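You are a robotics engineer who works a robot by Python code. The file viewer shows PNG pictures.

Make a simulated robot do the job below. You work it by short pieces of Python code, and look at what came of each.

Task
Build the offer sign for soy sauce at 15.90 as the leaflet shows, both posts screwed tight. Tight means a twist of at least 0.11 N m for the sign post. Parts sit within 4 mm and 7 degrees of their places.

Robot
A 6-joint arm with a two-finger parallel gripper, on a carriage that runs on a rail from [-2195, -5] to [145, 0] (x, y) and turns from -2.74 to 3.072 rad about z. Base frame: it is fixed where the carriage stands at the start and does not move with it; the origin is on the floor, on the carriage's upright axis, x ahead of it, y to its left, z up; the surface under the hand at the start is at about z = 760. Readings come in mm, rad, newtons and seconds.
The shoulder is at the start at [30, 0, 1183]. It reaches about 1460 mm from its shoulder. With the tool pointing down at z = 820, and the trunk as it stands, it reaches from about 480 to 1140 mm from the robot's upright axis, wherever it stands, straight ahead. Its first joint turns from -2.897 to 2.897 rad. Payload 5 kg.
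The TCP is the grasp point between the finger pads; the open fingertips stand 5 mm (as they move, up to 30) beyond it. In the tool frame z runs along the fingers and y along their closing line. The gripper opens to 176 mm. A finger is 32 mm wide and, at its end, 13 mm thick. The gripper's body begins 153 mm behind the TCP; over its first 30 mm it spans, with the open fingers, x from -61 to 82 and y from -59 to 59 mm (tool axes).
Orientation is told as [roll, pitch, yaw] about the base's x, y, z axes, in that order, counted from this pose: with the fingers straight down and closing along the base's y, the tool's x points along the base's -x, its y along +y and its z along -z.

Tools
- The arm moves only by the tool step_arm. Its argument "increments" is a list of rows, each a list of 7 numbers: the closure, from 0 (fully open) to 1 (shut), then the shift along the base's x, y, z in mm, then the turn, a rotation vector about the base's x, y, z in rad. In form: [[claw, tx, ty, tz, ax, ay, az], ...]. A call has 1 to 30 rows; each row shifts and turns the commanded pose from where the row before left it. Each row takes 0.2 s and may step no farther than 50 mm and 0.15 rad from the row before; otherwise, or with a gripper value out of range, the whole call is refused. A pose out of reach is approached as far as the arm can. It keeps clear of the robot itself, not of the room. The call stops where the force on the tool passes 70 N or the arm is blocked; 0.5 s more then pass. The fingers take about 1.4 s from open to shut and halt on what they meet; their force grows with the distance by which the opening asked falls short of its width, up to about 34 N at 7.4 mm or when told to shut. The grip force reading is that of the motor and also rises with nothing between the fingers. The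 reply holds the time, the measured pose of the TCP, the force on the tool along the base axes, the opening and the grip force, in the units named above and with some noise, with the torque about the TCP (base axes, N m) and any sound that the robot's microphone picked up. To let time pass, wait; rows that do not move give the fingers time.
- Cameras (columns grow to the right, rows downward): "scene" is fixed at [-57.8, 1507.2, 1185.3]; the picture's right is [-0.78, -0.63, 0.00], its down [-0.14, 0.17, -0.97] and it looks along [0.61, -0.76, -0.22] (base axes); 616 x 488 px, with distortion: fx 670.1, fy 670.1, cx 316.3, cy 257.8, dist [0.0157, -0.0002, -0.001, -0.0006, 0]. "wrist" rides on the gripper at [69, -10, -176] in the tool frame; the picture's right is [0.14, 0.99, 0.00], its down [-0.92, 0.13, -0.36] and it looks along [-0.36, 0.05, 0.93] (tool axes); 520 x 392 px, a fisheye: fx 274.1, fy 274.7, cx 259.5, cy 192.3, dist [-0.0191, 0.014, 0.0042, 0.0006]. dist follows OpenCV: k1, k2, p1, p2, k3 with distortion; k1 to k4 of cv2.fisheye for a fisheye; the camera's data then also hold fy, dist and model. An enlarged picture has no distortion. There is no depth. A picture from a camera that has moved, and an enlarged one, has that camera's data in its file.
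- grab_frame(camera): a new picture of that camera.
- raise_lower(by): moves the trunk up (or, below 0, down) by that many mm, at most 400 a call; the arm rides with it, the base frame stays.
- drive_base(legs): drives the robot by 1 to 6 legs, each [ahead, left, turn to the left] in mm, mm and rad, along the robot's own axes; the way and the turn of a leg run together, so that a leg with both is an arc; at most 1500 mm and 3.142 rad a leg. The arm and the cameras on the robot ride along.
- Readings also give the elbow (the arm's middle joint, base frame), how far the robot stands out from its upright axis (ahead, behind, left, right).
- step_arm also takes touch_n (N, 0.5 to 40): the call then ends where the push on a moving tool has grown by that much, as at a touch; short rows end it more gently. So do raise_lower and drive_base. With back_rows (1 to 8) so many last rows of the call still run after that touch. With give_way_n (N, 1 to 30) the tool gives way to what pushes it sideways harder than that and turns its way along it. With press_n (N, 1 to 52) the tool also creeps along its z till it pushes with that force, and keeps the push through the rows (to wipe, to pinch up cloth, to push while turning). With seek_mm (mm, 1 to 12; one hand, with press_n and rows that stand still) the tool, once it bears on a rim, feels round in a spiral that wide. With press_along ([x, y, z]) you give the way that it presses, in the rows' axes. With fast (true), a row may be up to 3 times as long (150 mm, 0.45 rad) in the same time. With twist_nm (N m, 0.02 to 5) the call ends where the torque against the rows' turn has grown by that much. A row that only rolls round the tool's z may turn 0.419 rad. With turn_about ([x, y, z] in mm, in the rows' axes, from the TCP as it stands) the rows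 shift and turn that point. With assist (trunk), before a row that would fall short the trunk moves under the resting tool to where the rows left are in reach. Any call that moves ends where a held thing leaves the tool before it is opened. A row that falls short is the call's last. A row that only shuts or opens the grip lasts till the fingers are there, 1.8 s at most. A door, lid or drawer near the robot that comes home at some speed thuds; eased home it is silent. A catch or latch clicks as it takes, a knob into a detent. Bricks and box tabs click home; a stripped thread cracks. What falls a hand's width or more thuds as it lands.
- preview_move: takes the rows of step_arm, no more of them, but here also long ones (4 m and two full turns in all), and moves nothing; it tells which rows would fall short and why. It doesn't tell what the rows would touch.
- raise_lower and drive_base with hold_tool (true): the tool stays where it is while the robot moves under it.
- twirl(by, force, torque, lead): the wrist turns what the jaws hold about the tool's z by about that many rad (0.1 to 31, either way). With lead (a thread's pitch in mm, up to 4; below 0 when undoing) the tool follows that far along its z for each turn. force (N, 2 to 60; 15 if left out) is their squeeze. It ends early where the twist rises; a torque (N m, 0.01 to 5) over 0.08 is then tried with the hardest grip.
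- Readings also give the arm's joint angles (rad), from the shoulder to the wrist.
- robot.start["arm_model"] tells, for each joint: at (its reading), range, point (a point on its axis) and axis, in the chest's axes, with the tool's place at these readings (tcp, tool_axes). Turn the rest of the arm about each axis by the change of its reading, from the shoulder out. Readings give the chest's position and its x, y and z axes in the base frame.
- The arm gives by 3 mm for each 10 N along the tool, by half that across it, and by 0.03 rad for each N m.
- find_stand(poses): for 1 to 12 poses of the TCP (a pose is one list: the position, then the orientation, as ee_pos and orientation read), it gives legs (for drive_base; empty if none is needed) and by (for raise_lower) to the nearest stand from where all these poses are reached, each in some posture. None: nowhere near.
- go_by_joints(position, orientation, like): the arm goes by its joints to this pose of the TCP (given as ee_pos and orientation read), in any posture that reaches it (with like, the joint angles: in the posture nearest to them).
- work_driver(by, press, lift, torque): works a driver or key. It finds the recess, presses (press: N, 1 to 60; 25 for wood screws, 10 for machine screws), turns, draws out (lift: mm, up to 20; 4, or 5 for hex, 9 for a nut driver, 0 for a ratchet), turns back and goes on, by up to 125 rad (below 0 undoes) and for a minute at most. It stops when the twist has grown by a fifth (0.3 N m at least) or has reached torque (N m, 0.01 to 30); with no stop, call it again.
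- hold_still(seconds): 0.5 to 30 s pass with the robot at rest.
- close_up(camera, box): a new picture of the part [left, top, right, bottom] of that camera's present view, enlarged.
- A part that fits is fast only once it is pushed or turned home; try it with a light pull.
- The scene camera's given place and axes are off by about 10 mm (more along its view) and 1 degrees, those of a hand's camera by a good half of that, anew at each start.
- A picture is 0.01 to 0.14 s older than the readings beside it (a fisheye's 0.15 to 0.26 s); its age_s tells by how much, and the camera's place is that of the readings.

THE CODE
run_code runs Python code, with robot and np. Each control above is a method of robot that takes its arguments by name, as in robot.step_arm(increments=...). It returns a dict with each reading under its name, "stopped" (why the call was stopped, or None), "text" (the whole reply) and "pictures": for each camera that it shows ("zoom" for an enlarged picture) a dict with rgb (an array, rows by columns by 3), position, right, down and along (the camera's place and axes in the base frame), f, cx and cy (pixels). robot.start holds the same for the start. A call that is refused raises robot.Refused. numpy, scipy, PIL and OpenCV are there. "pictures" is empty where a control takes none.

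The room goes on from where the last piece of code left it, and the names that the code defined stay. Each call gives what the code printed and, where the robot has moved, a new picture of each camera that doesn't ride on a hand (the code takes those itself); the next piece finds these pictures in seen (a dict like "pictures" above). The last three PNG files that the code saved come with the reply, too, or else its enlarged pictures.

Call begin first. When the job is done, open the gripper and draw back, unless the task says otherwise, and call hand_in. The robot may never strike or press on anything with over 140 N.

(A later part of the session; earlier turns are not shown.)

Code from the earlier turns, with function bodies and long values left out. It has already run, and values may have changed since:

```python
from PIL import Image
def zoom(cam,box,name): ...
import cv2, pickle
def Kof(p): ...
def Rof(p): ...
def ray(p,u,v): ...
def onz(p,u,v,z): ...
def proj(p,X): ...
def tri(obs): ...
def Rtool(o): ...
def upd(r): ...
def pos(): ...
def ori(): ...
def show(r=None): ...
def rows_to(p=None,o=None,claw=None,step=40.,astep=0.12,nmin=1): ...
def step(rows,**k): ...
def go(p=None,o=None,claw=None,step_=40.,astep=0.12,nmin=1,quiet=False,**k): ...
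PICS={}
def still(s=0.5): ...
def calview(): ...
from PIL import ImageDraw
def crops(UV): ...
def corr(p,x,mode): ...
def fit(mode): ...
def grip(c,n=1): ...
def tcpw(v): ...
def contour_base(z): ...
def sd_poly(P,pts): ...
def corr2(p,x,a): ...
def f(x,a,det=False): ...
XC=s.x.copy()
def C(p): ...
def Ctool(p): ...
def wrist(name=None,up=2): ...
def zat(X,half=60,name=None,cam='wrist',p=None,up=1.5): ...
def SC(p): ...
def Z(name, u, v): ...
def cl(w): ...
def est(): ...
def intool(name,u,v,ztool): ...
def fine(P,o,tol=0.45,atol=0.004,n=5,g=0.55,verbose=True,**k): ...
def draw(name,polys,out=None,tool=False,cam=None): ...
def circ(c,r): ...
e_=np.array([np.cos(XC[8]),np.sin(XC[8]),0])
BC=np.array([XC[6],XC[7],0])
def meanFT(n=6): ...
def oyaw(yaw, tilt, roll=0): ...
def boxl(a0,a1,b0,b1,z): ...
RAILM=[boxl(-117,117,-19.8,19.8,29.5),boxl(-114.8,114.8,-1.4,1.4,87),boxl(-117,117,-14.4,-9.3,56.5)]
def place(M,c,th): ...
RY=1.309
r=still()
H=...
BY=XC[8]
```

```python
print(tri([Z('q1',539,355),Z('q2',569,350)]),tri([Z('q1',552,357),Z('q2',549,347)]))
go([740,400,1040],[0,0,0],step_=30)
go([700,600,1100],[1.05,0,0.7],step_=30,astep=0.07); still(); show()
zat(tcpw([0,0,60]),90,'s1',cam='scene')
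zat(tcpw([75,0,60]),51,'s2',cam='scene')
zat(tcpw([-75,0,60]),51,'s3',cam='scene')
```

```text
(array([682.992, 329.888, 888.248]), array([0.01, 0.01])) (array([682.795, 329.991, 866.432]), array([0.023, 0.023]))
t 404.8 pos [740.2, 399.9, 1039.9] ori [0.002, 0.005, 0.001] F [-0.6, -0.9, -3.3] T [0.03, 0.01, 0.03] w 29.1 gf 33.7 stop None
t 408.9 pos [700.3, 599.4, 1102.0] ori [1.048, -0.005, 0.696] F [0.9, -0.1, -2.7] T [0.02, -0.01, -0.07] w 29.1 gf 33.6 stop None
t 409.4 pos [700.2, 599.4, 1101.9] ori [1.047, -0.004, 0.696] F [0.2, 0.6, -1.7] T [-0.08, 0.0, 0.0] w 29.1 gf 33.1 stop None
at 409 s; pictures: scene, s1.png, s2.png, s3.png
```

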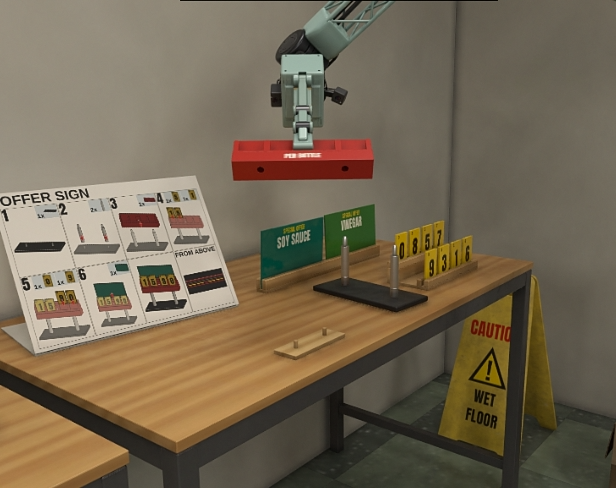

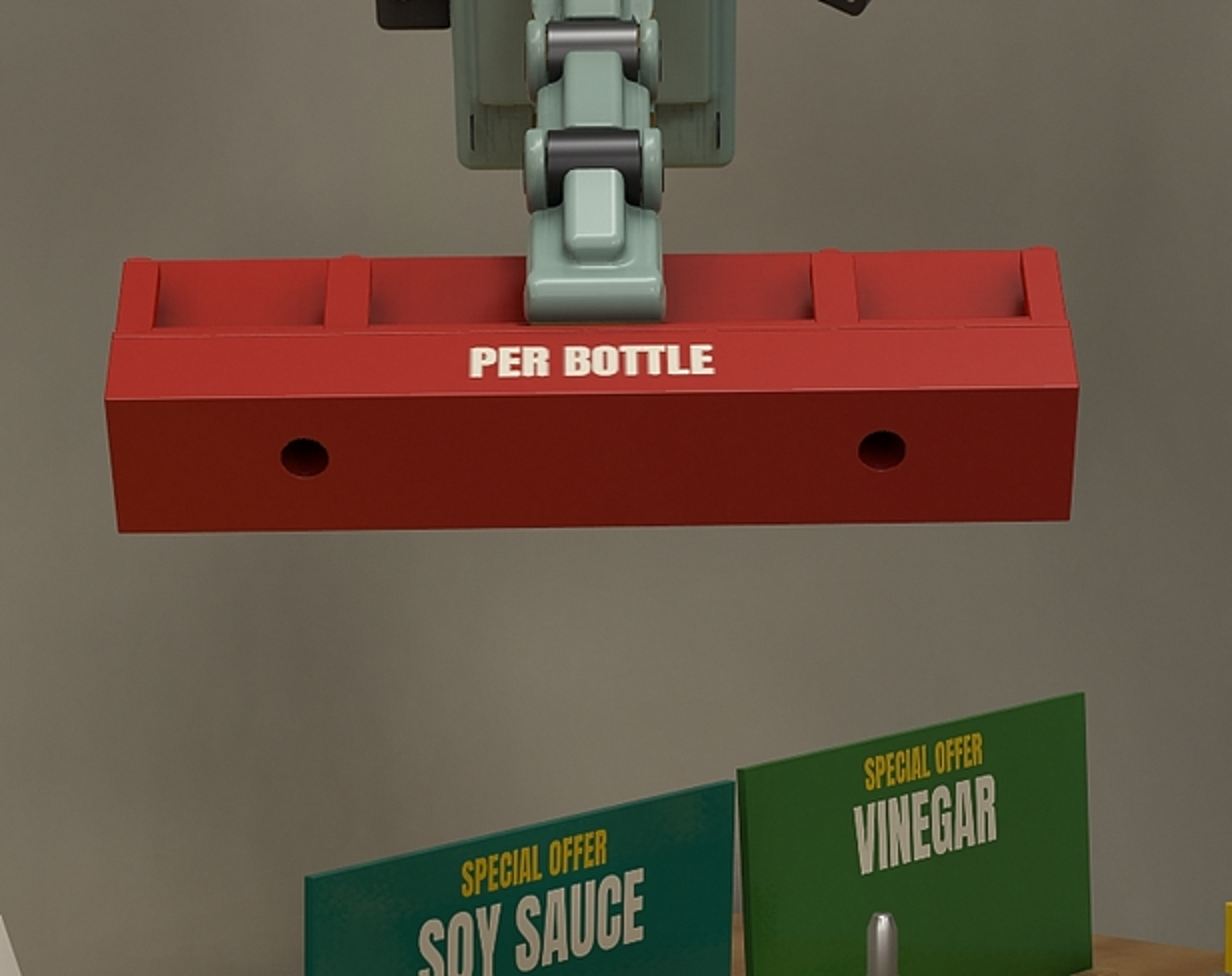

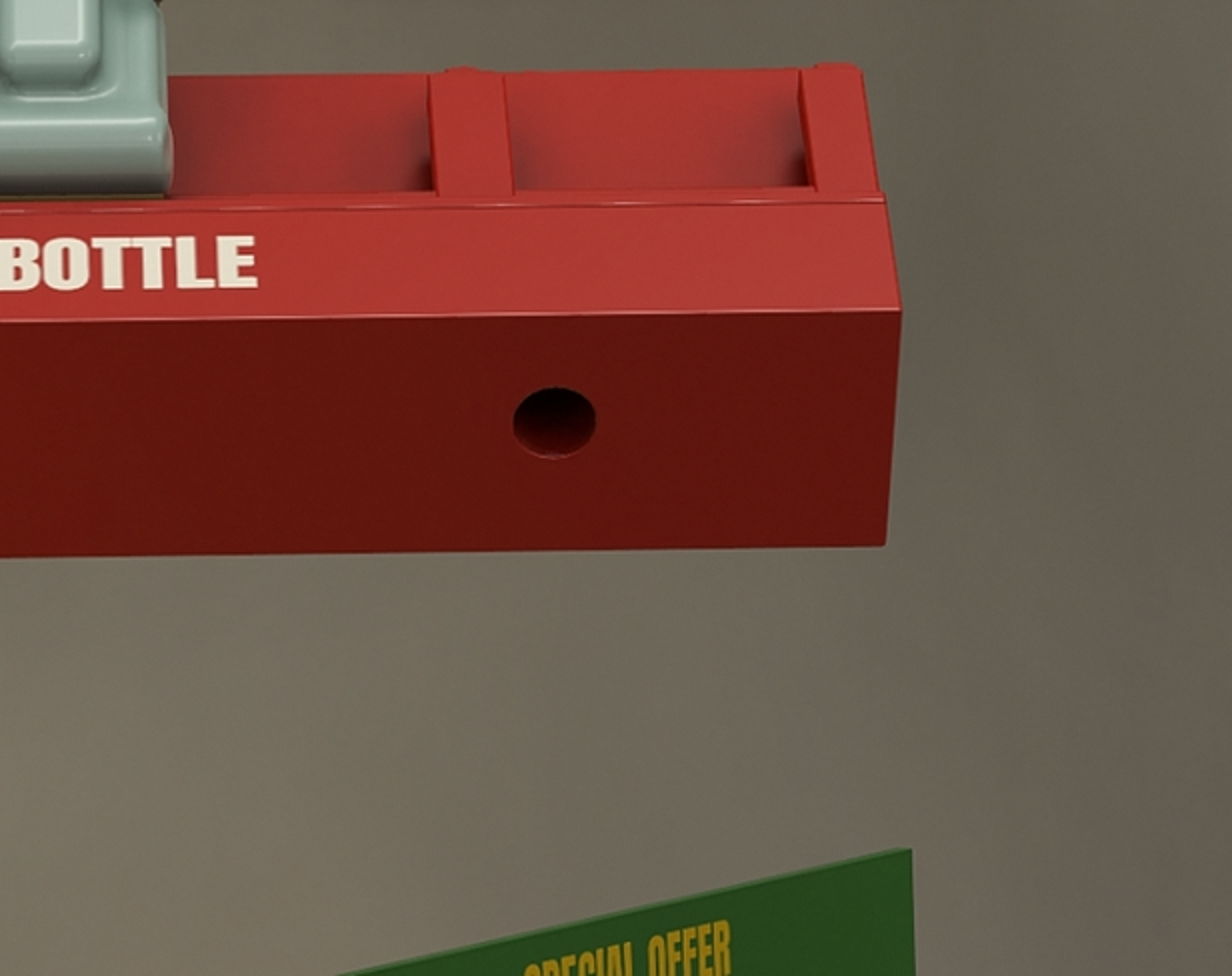

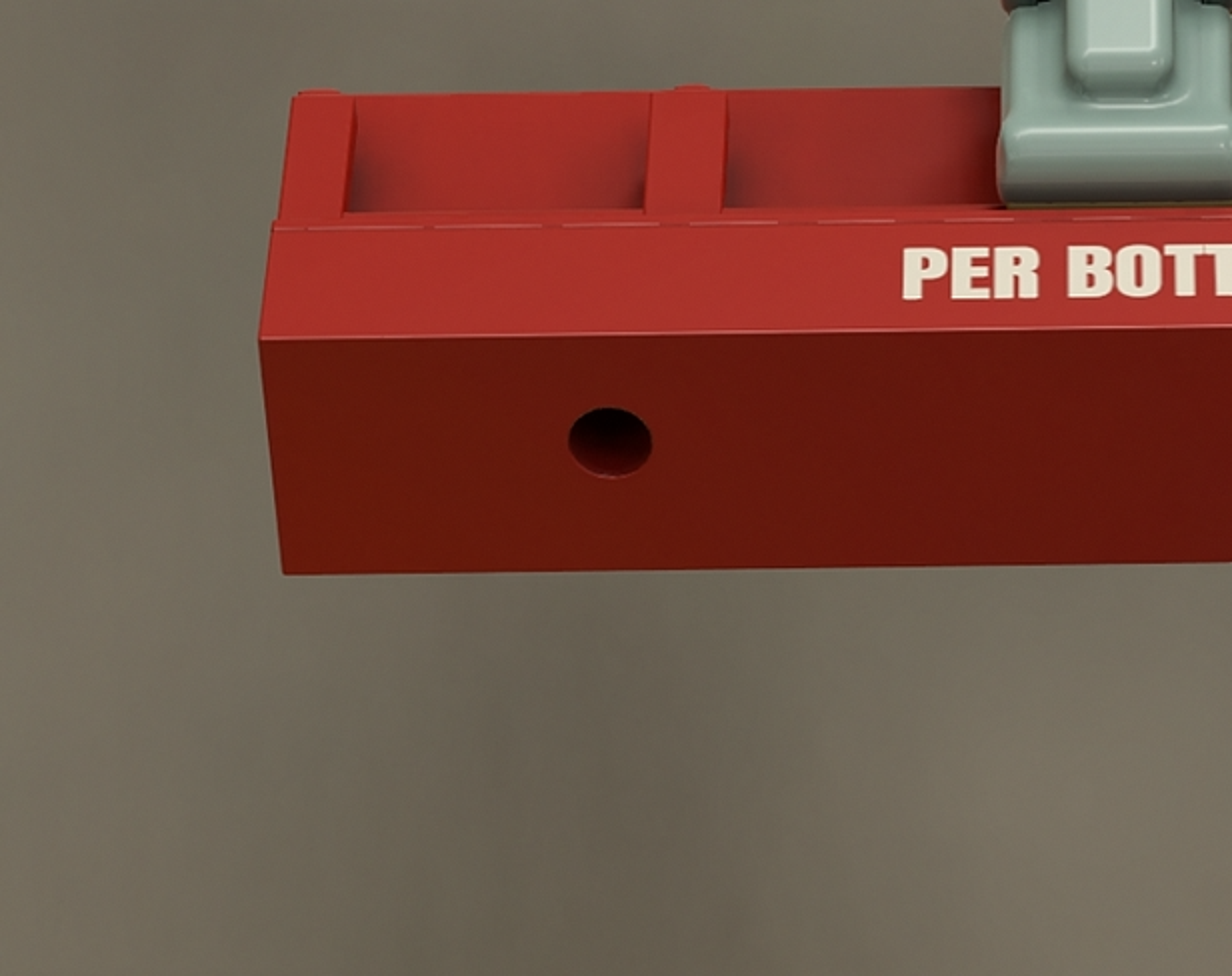

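```python
n_=np.array([-e_[1],e_[0],0])
go([735,450,1060],[0,0,0],step_=30,astep=0.07)
TG=BC-1.1*e_-1.8*n_
go(TG+[0,0,1000],[0,0,BY],step_=30); go(TG+[0,0,955],[0,0,BY],step_=12); still()
print(fine(TG+[0,0,955],[0,0,BY],n=4,atol=0.004))
BASEM=[boxl(-119.4,119.4,-54.4,54.4,0)]
z=zat(tcpw([70,0,100]),110,'q1'); e,eo=est()
draw('q1',place(BASEM,BC+[0,0,771.5],BY)+[(m*[-1,1,-1]+[-1.1,0,60])@Rtool(eo).T+e for m in RAILM])
zat(BC+[0,0,890],70,'s1',cam='scene')
```

```text
t 413.3 pos [735.8, 450.8, 1059.6] ori [0.004, 0.006, -0.001] F [-0.3, -0.1, -2.8] T [0.02, 0.01, 0.0] w 29.1 gf 33.5 stop None
t 414.9 pos [751.3, 321.6, 999.5] ori [-0.007, -0.002, -0.103] F [-0.3, -0.1, -2.1] T [-0.03, 0.0, 0.0] w 29.1 gf 33.9 stop None
t 416.1 pos [750.2, 321.0, 956.3] ori [0.004, 0.004, -0.102] F [-1.1, -0.1, -3.0] T [0.04, -0.05, 0.01] w 29.1 gf 34.0 stop None
  err [1.039 0.103 0.646] [-0.004 -0.003 -0.002]
  err [1.032 0.099 0.643] [-0.004 -0.003 -0.002]
  err [ 0.32   0.042 -0.153] [ 0.004  0.004 -0.002]
  err [ 0.28   0.084 -0.153] [ 0.004  0.004 -0.002]
(array([751.096, 320.856, 955.374]), array([ 0.003,  0.002, -0.109]))
at 420 s; pictures: scene, q1.png, s1.png
```

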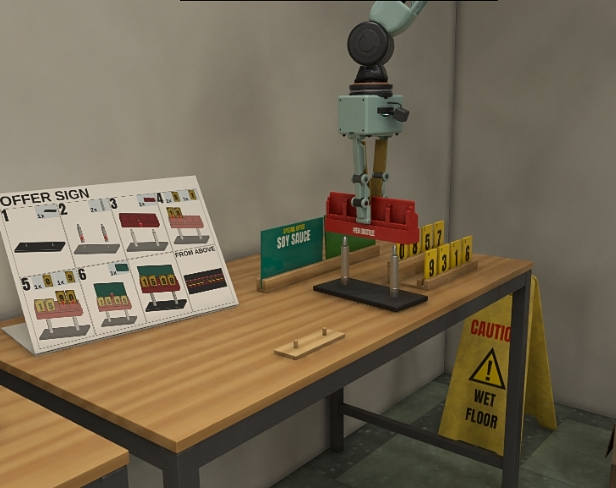

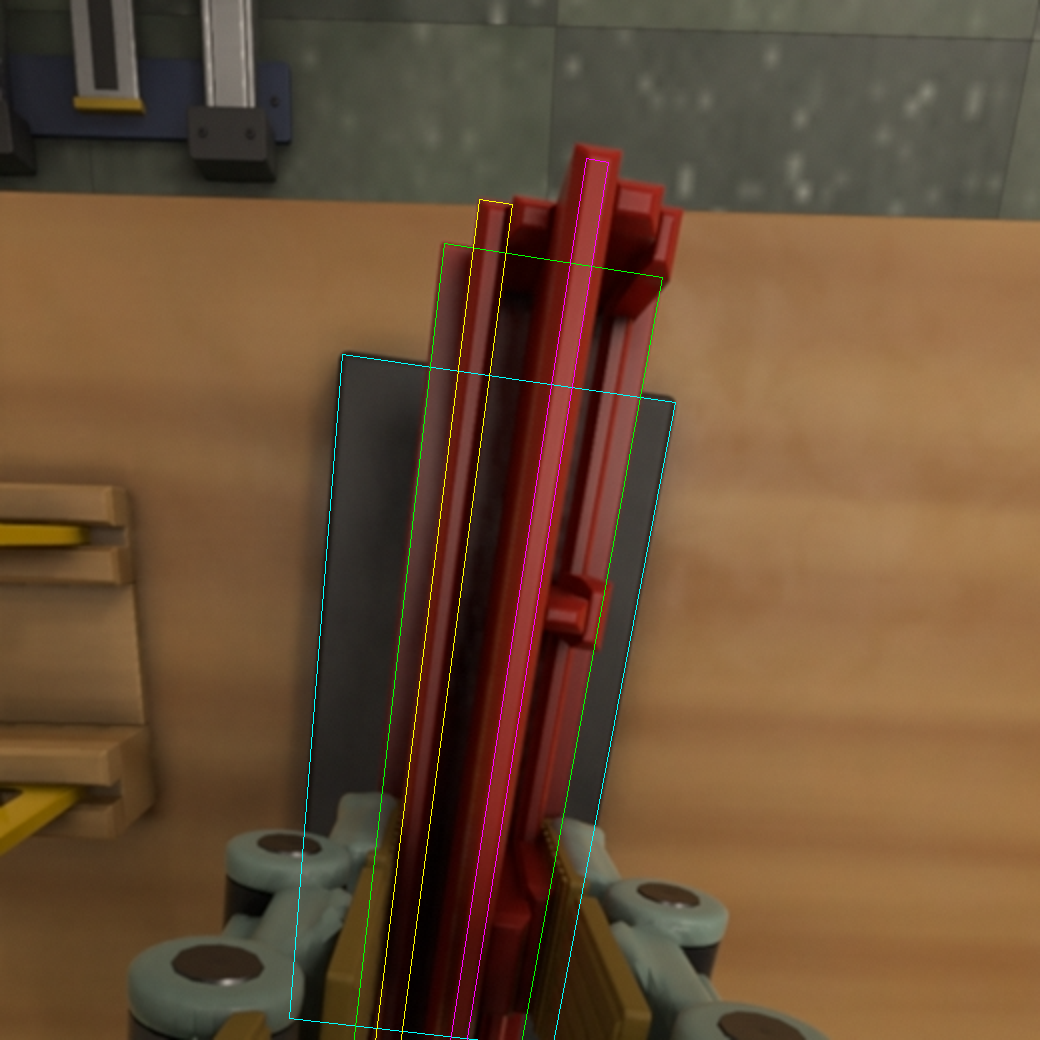

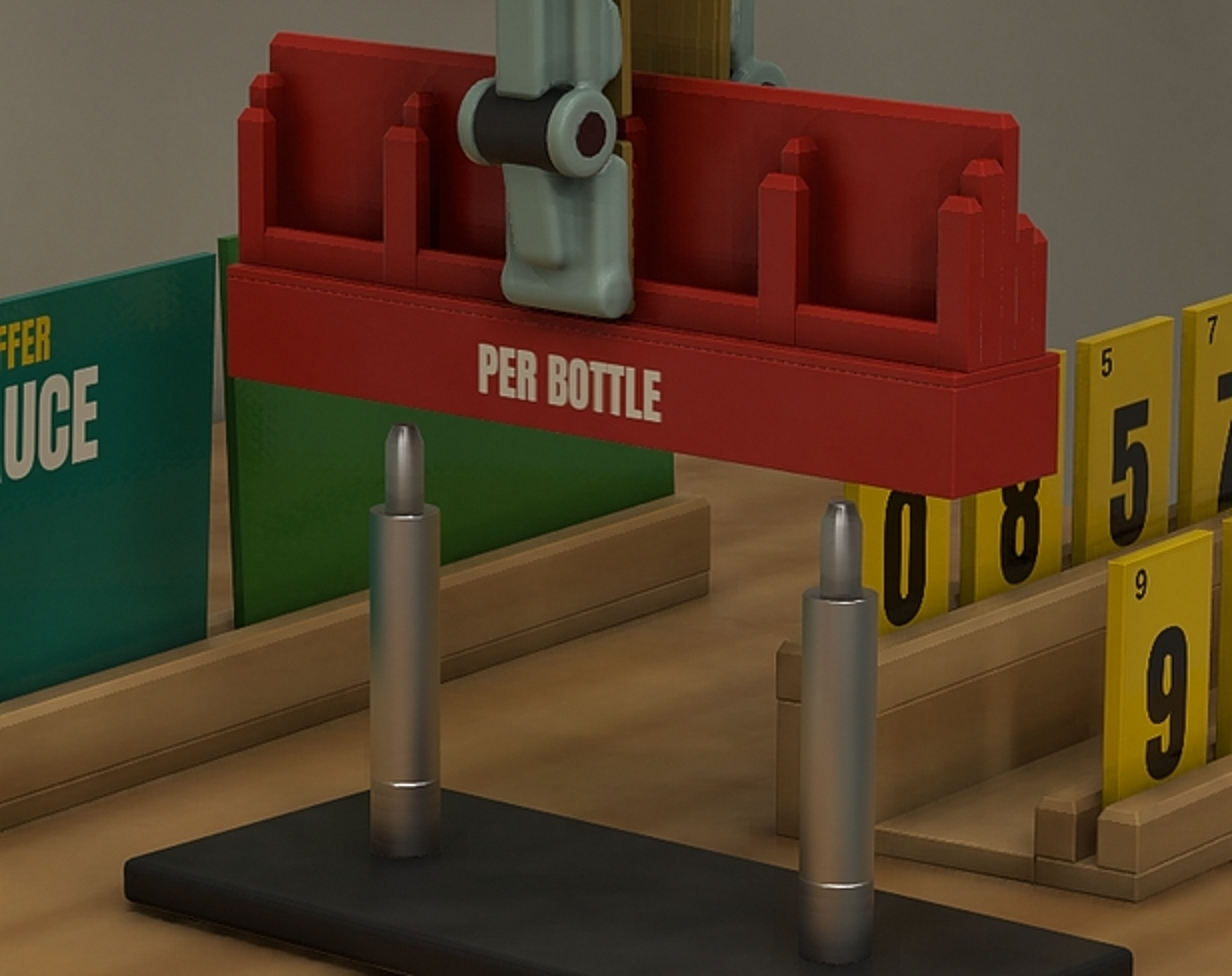

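```python
r=step([[1,0,0,-1.3,0,0,0.0001]]*28,touch_n=5); show(); r=still(); print(r.get('mean force'),est())
zat(BC+[0,0,890],70,'s1',cam='scene')
```

```text
t 426.0 pos [752.2, 320.9, 924.4] ori [0.007, 0.003, -0.102] F [-0.9, 1.0, -2.4] T [0.06, 0.0, 0.01] w 29.1 gf 33.9 stop stopped in row 26: the force on the tool changed by as much as was asked; the commanded pose now lies on the row's line, as far along as the tool got
[-0.76, 0.78, -2.26] (array([752.067, 320.511, 923.704]), array([ 0.007,  0.003, -0.102]))
at 426 s; pictures: scene, s1.png
```

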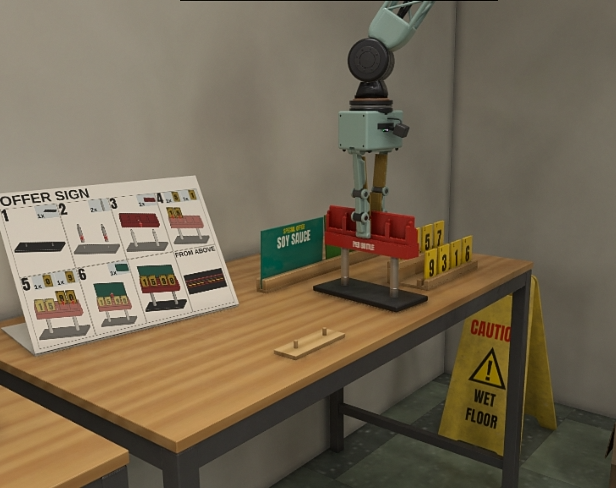

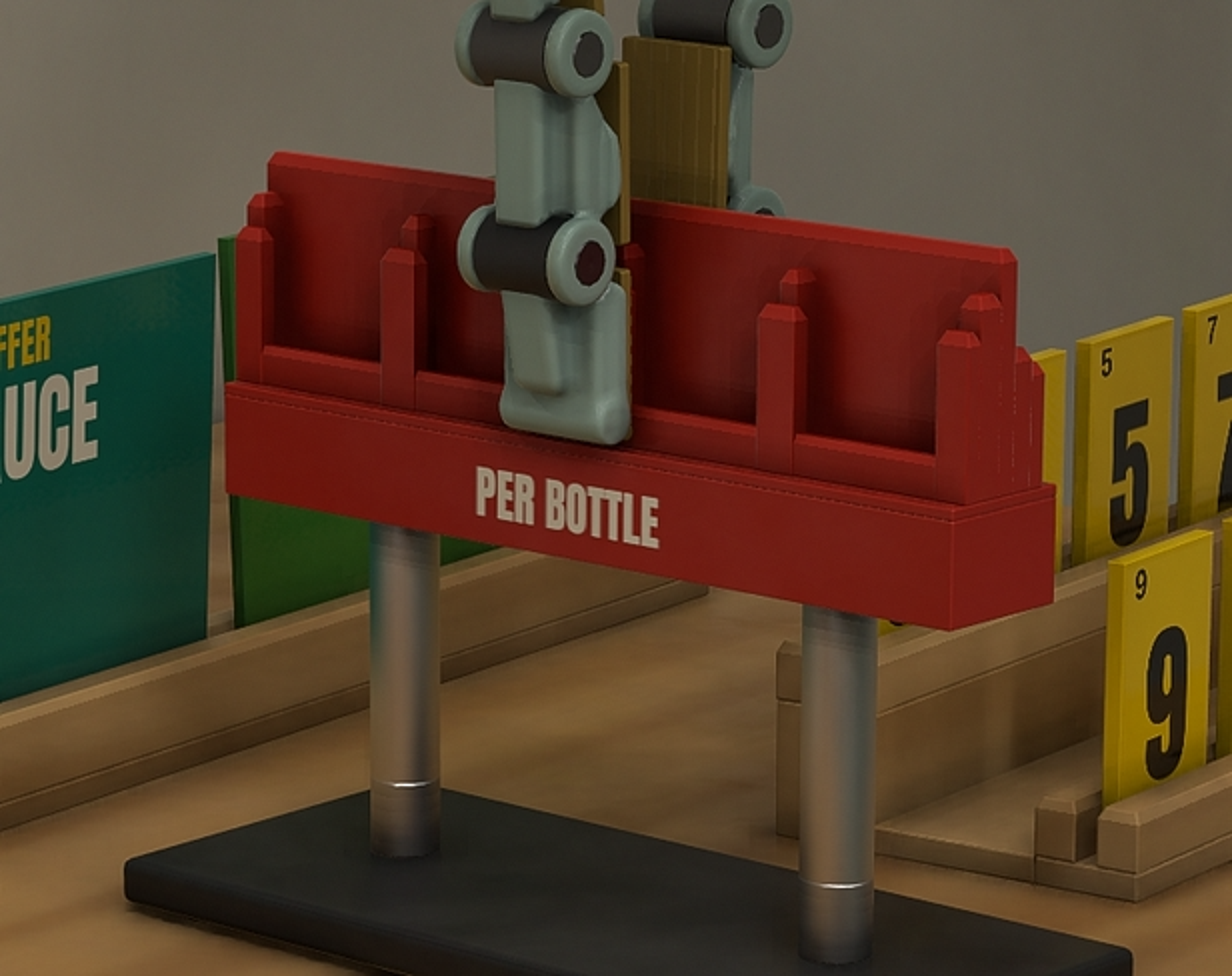

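```python
r=step([[1,0,0,-0.5,0,0,0]]*10,touch_n=12); show(); print(r['text'].split('\n')[-2:])
r=still(); print(r.get('mean force'),est())
grip(cl(36)); grip(cl(70)); show()
go(pos()+[0,0,90],None,step_=20)
go([775,322,1030],[0,0,BY],claw=cl(150)); still()
zat(BC+[0,0,900],125,'q1')
zat(BC+[0,0,880],70,'s1',cam='scene')
```

```text
t 429.3 pos [752.0, 320.9, 924.0] ori [0.006, -0.003, -0.102] F [-0.7, 0.9, 0.7] T [-0.01, -0.13, 0.04] w 29.1 gf 34.0 stop stopped in row 10: the force on the tool changed by as much as was asked; the commanded pose now lies on the row's line, as far along as the tool got
['chest axes: [[1.0, -0.0001, 0.0], [0.0001, 1.0, 0.0], [0.0, 0.0, 1.0]]', "stopped in row 10: the force on the tool changed by as much as was asked; the commanded pose now lies on the row's line, as far along as the tool got"]
[-0.58, 0.74, -0.1] (array([752.019, 320.78 , 923.95 ]), array([ 0.006, -0.002, -0.102]))
t 431.1 pos [752.7, 320.5, 924.3] ori [0.0, 0.004, -0.103] F [0.2, 0.6, 0.3] T [-0.02, -0.01, 0.03] w 69.8 gf 0.0 stop None
t 433.0 pos [751.7, 320.4, 1014.2] ori [0.0, 0.004, -0.103] F [0.4, 0.0, -0.2] T [-0.02, 0.03, 0.04] w 69.8 gf 0.0 stop None
t 434.2 pos [774.9, 322.6, 1029.2] ori [-0.002, -0.004, -0.104] F [0.0, 0.5, -0.4] T [0.04, 0.02, -0.01] w 149.2 gf 0.0 stop None
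at 435 s; pictures: scene, q1.png, s1.png
```

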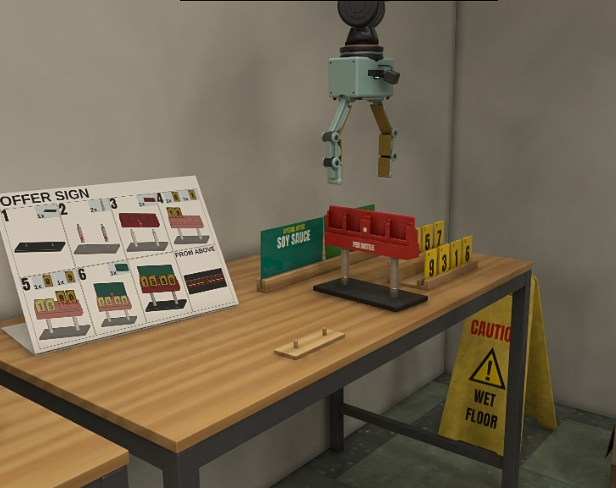

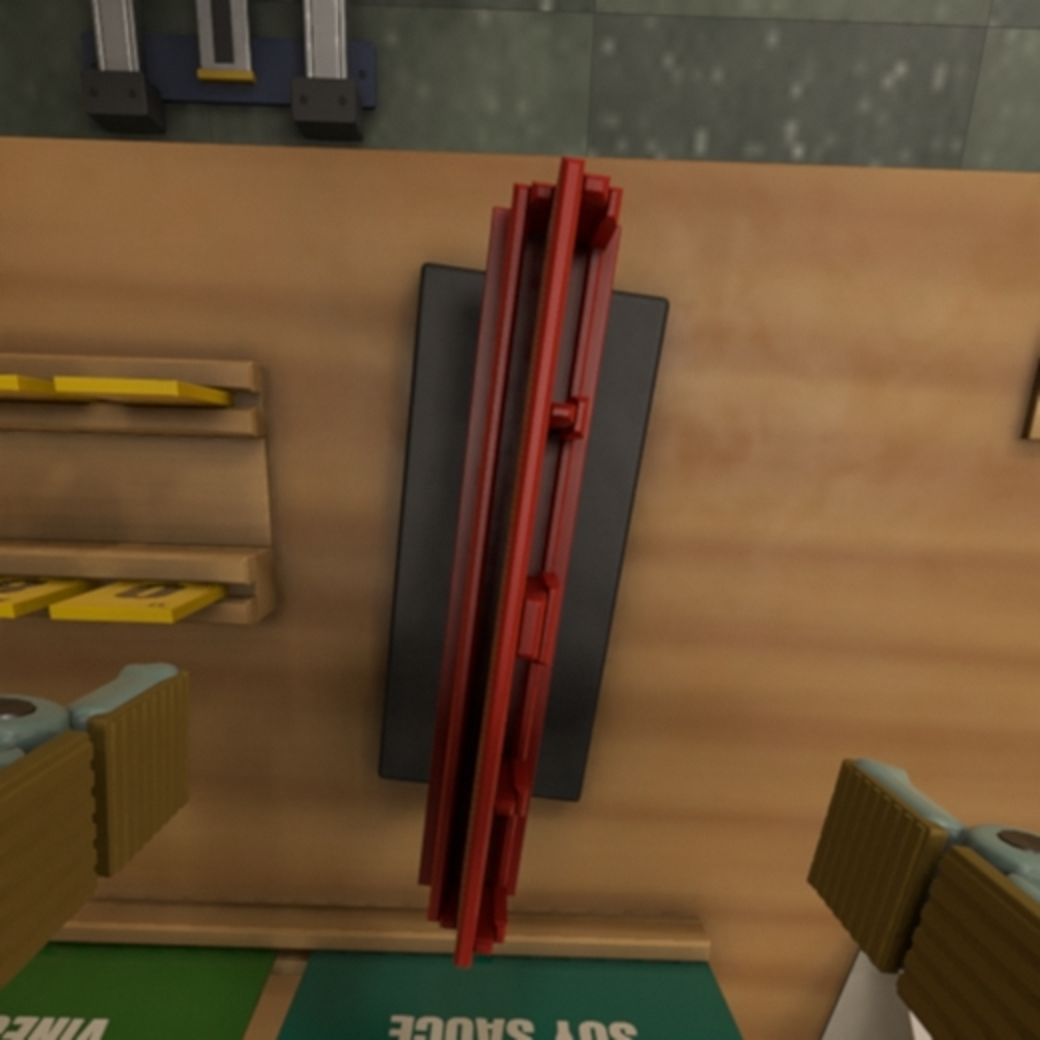

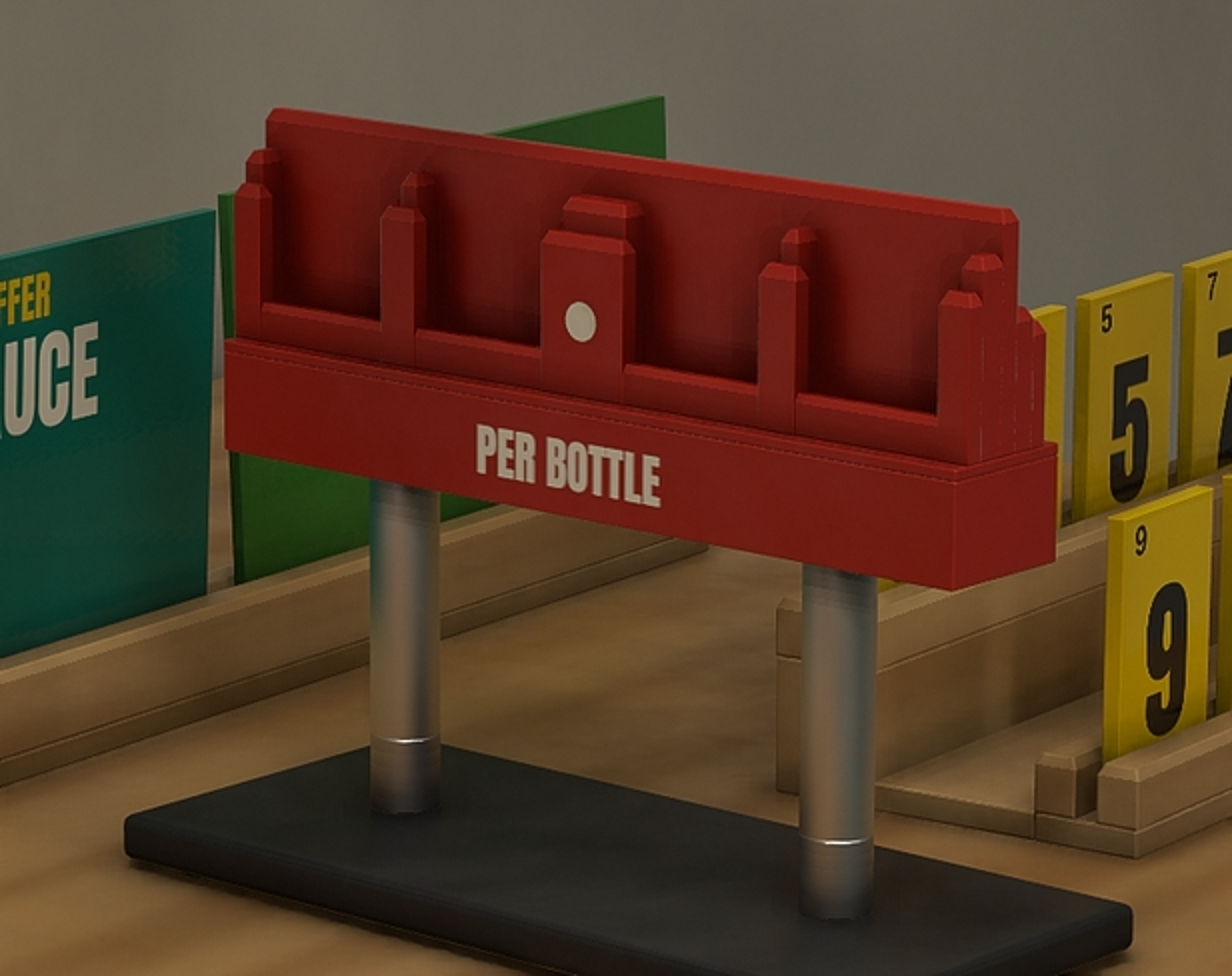

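```python
go([830,318,1010],[0,0,BY]); still(); zat(BC+[0,0,930]+50*e_,90,'q2')
go([760,400,1000],oyaw(BY-np.pi/2,0.35)); still(); zat(BC+[0,0,920],130,'q3')
```

```text
t 435.5 pos [828.8, 316.8, 1010.6] ori [0.006, 0.008, -0.104] F [0.2, -0.5, -0.2] T [0.03, -0.07, -0.01] w 149.2 gf 0.1 stop None
t 439.2 pos [760.2, 400.2, 1000.7] ori [0.005, -0.35, -1.68] F [0.1, 0.0, 0.1] T [0.03, -0.04, 0.03] w 149.2 gf 0.0 stop None
at 440 s; pictures: scene, q2.png, q3.png
```

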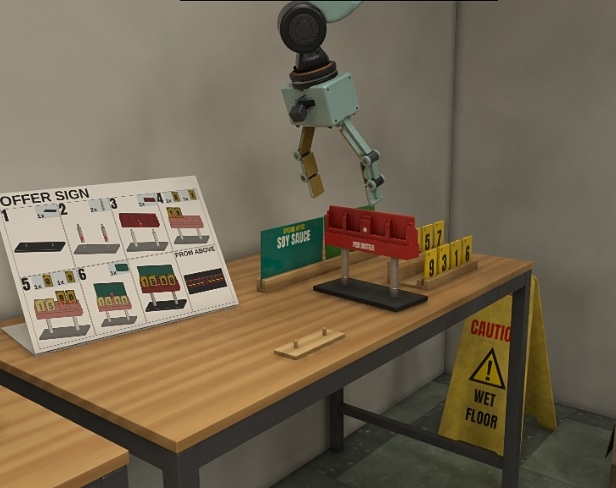

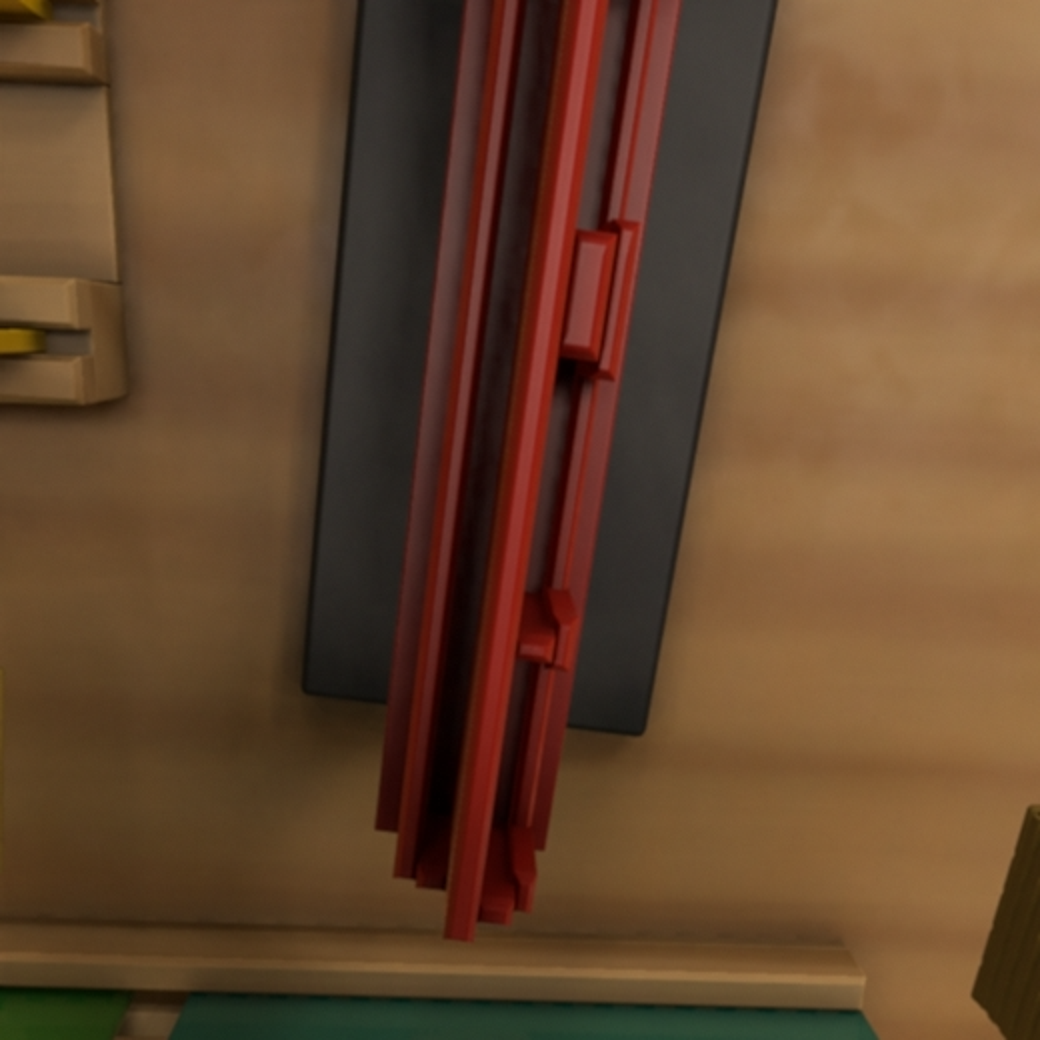

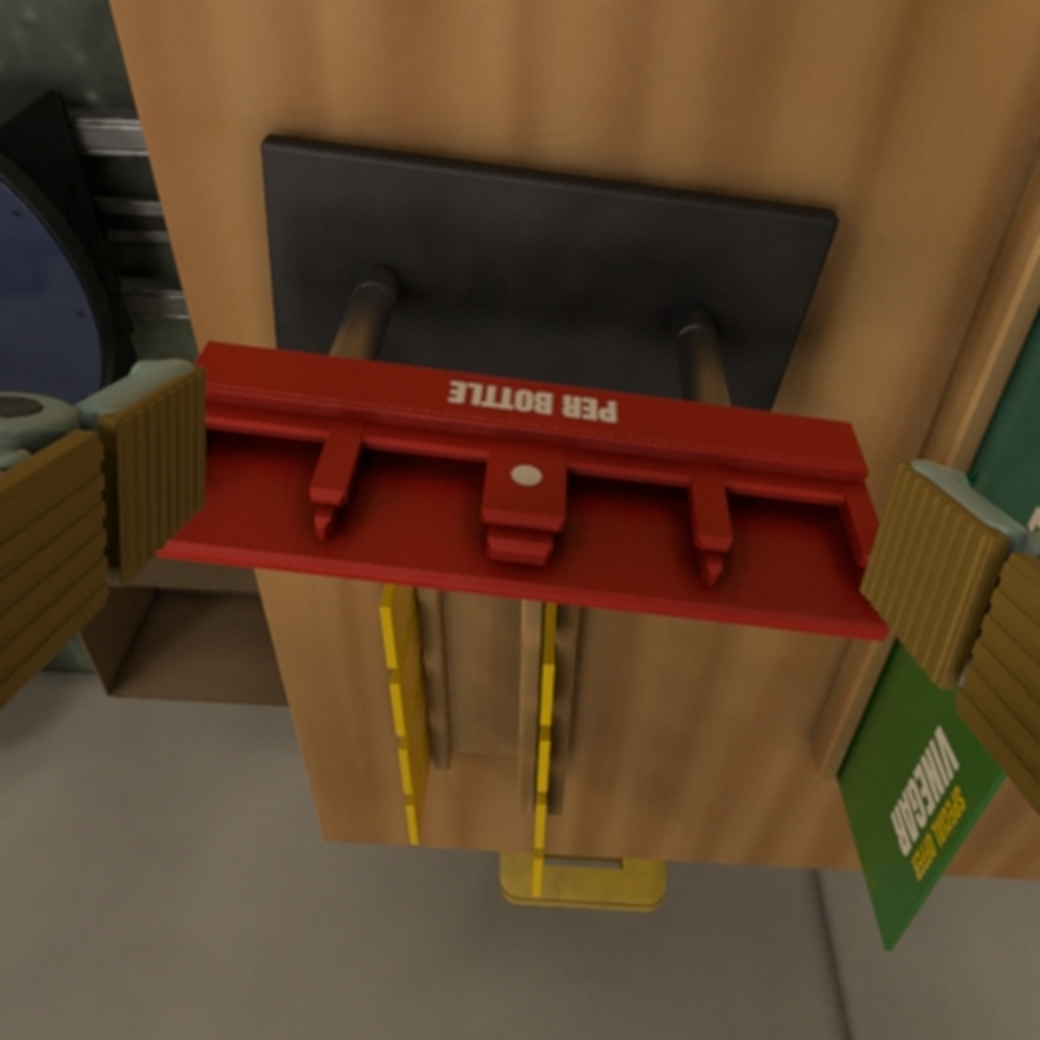

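```python
def railm():
    M=[boxl(-117,117,-19.8,19.8,29.8),boxl(-117,117,-2.9,2.9,84.7),boxl(-117,117,-14.4,-9.3,56.5)]
    for a,b in((-117,-110.5),(-62.8,-57.6),(-10,10),(57.6,62.8),(110.5,117)): M.append(boxl(a,b,3.1,10.4,74.6))
    for a,b in((-117,-110.5),(110.5,117)): M.append(boxl(a,b,-9.2,-3,60.8))
    return M
RAILM2=railm(); RC0=BC-1.8*n_+[0,0,864]
def draw(name,polys,out=None,tool=False,cam=None,cols=('cyan','lime','yellow','white')):
    z=PICS[name]; q=cam if cam is not None else (Ctool(z) if tool else C(z))
    im=Image.fromarray((255*(z['rgb']/255.)**0.75).astype(np.uint8)); im=im.resize((im.width*2,im.height*2),Image.BICUBIC); d=ImageDraw.Draw(im)
    for i,P in enumerate(polys):
        uv=proj(q,P)*2+.5; c=cols[i%len(cols)]
        if len(uv)==1: u,v=uv[0]; d.line([u-8,v,u+8,v],fill=c); d.line([u,v-8,u,v+8],fill=c)
        else: d.line([tuple(x) for x in uv],fill=c)
    im.save((out or name)+'.png')
for nm in('q1','q2','q3'): draw(nm,place(RAILM2,RC0,BY),out=nm+'o')
```

```text
at 440 s; pictures: q1o.png, q2o.png, q3o.png
```

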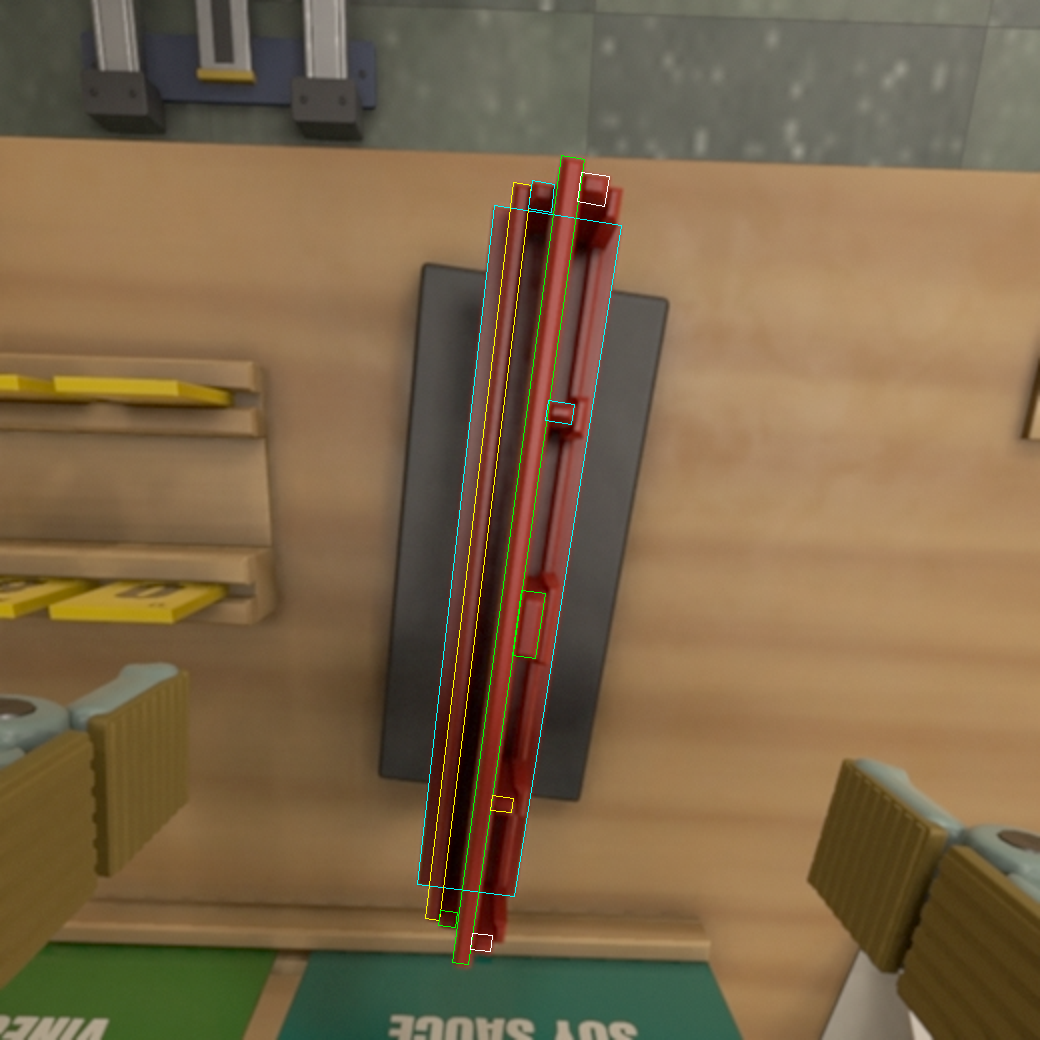

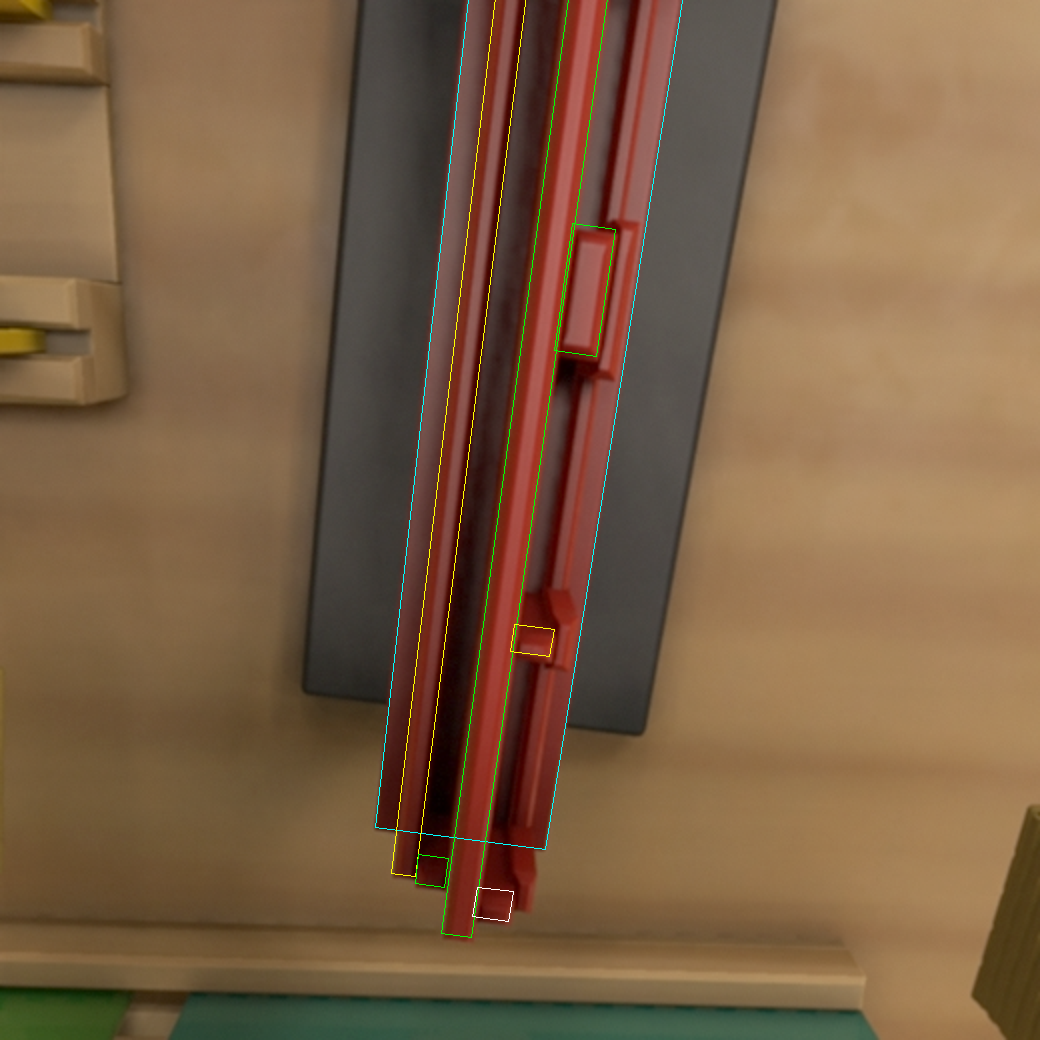

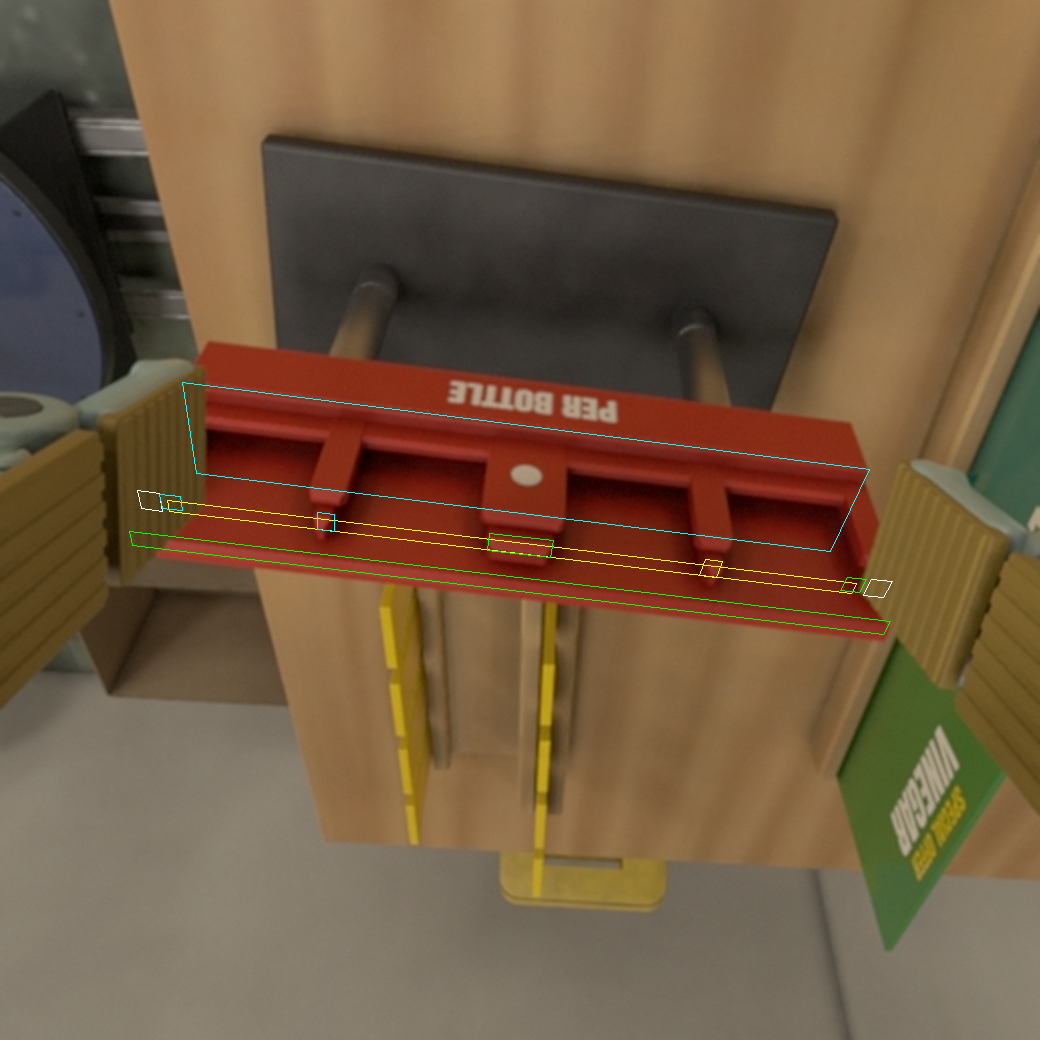

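```python
RC0=RC0+0.4*e_+0.15*n_; RYAW=BY+0.003
re_=np.array([np.cos(RYAW),np.sin(RYAW),0]); rn_=np.array([-re_[1],re_[0],0])
go([760,380,1040],[0,0,-1.2])
go([690,100,1030],[0,0,0]); go([670,90,970],[0,0,0]); still(); zat([725,85,840],110,'d1')
go([725,100,970],[0,0,np.pi/2],claw=cl(150)); still(); zat([725,85,850],115,'d2')
go([780,90,970],[0,0,0]); still(); zat([725,85,850],115,'d3')
```

```text
t 441.1 pos [760.0, 379.9, 1039.6] ori [0.002, -0.003, -1.196] F [0.4, 0.3, 0.0] T [-0.08, -0.04, 0.03] w 149.2 gf 0.0 stop None
t 443.5 pos [689.6, 100.4, 1028.8] ori [0.008, -0.006, 0.0] F [-0.7, -0.4, 0.2] T [-0.04, 0.0, -0.01] w 149.2 gf 0.0 stop None
t 444.3 pos [670.9, 90.5, 969.7] ori [-0.009, 0.002, -0.001] F [0.2, 0.0, 1.4] T [-0.01, -0.05, -0.01] w 149.2 gf 0.1 stop None
t 448.0 pos [724.9, 100.4, 970.3] ori [-0.001, 0.003, 1.576] F [-0.4, -0.1, -0.4] T [-0.01, -0.02, 0.02] w 149.2 gf 0.0 stop None
t 451.7 pos [780.1, 89.8, 970.3] ori [0.006, 0.004, -0.008] F [-0.1, 0.2, -0.7] T [-0.04, 0.06, -0.01] w 149.2 gf 0.1 stop None
at 452 s; pictures: scene, d1.png, d2.png, d3.png
```

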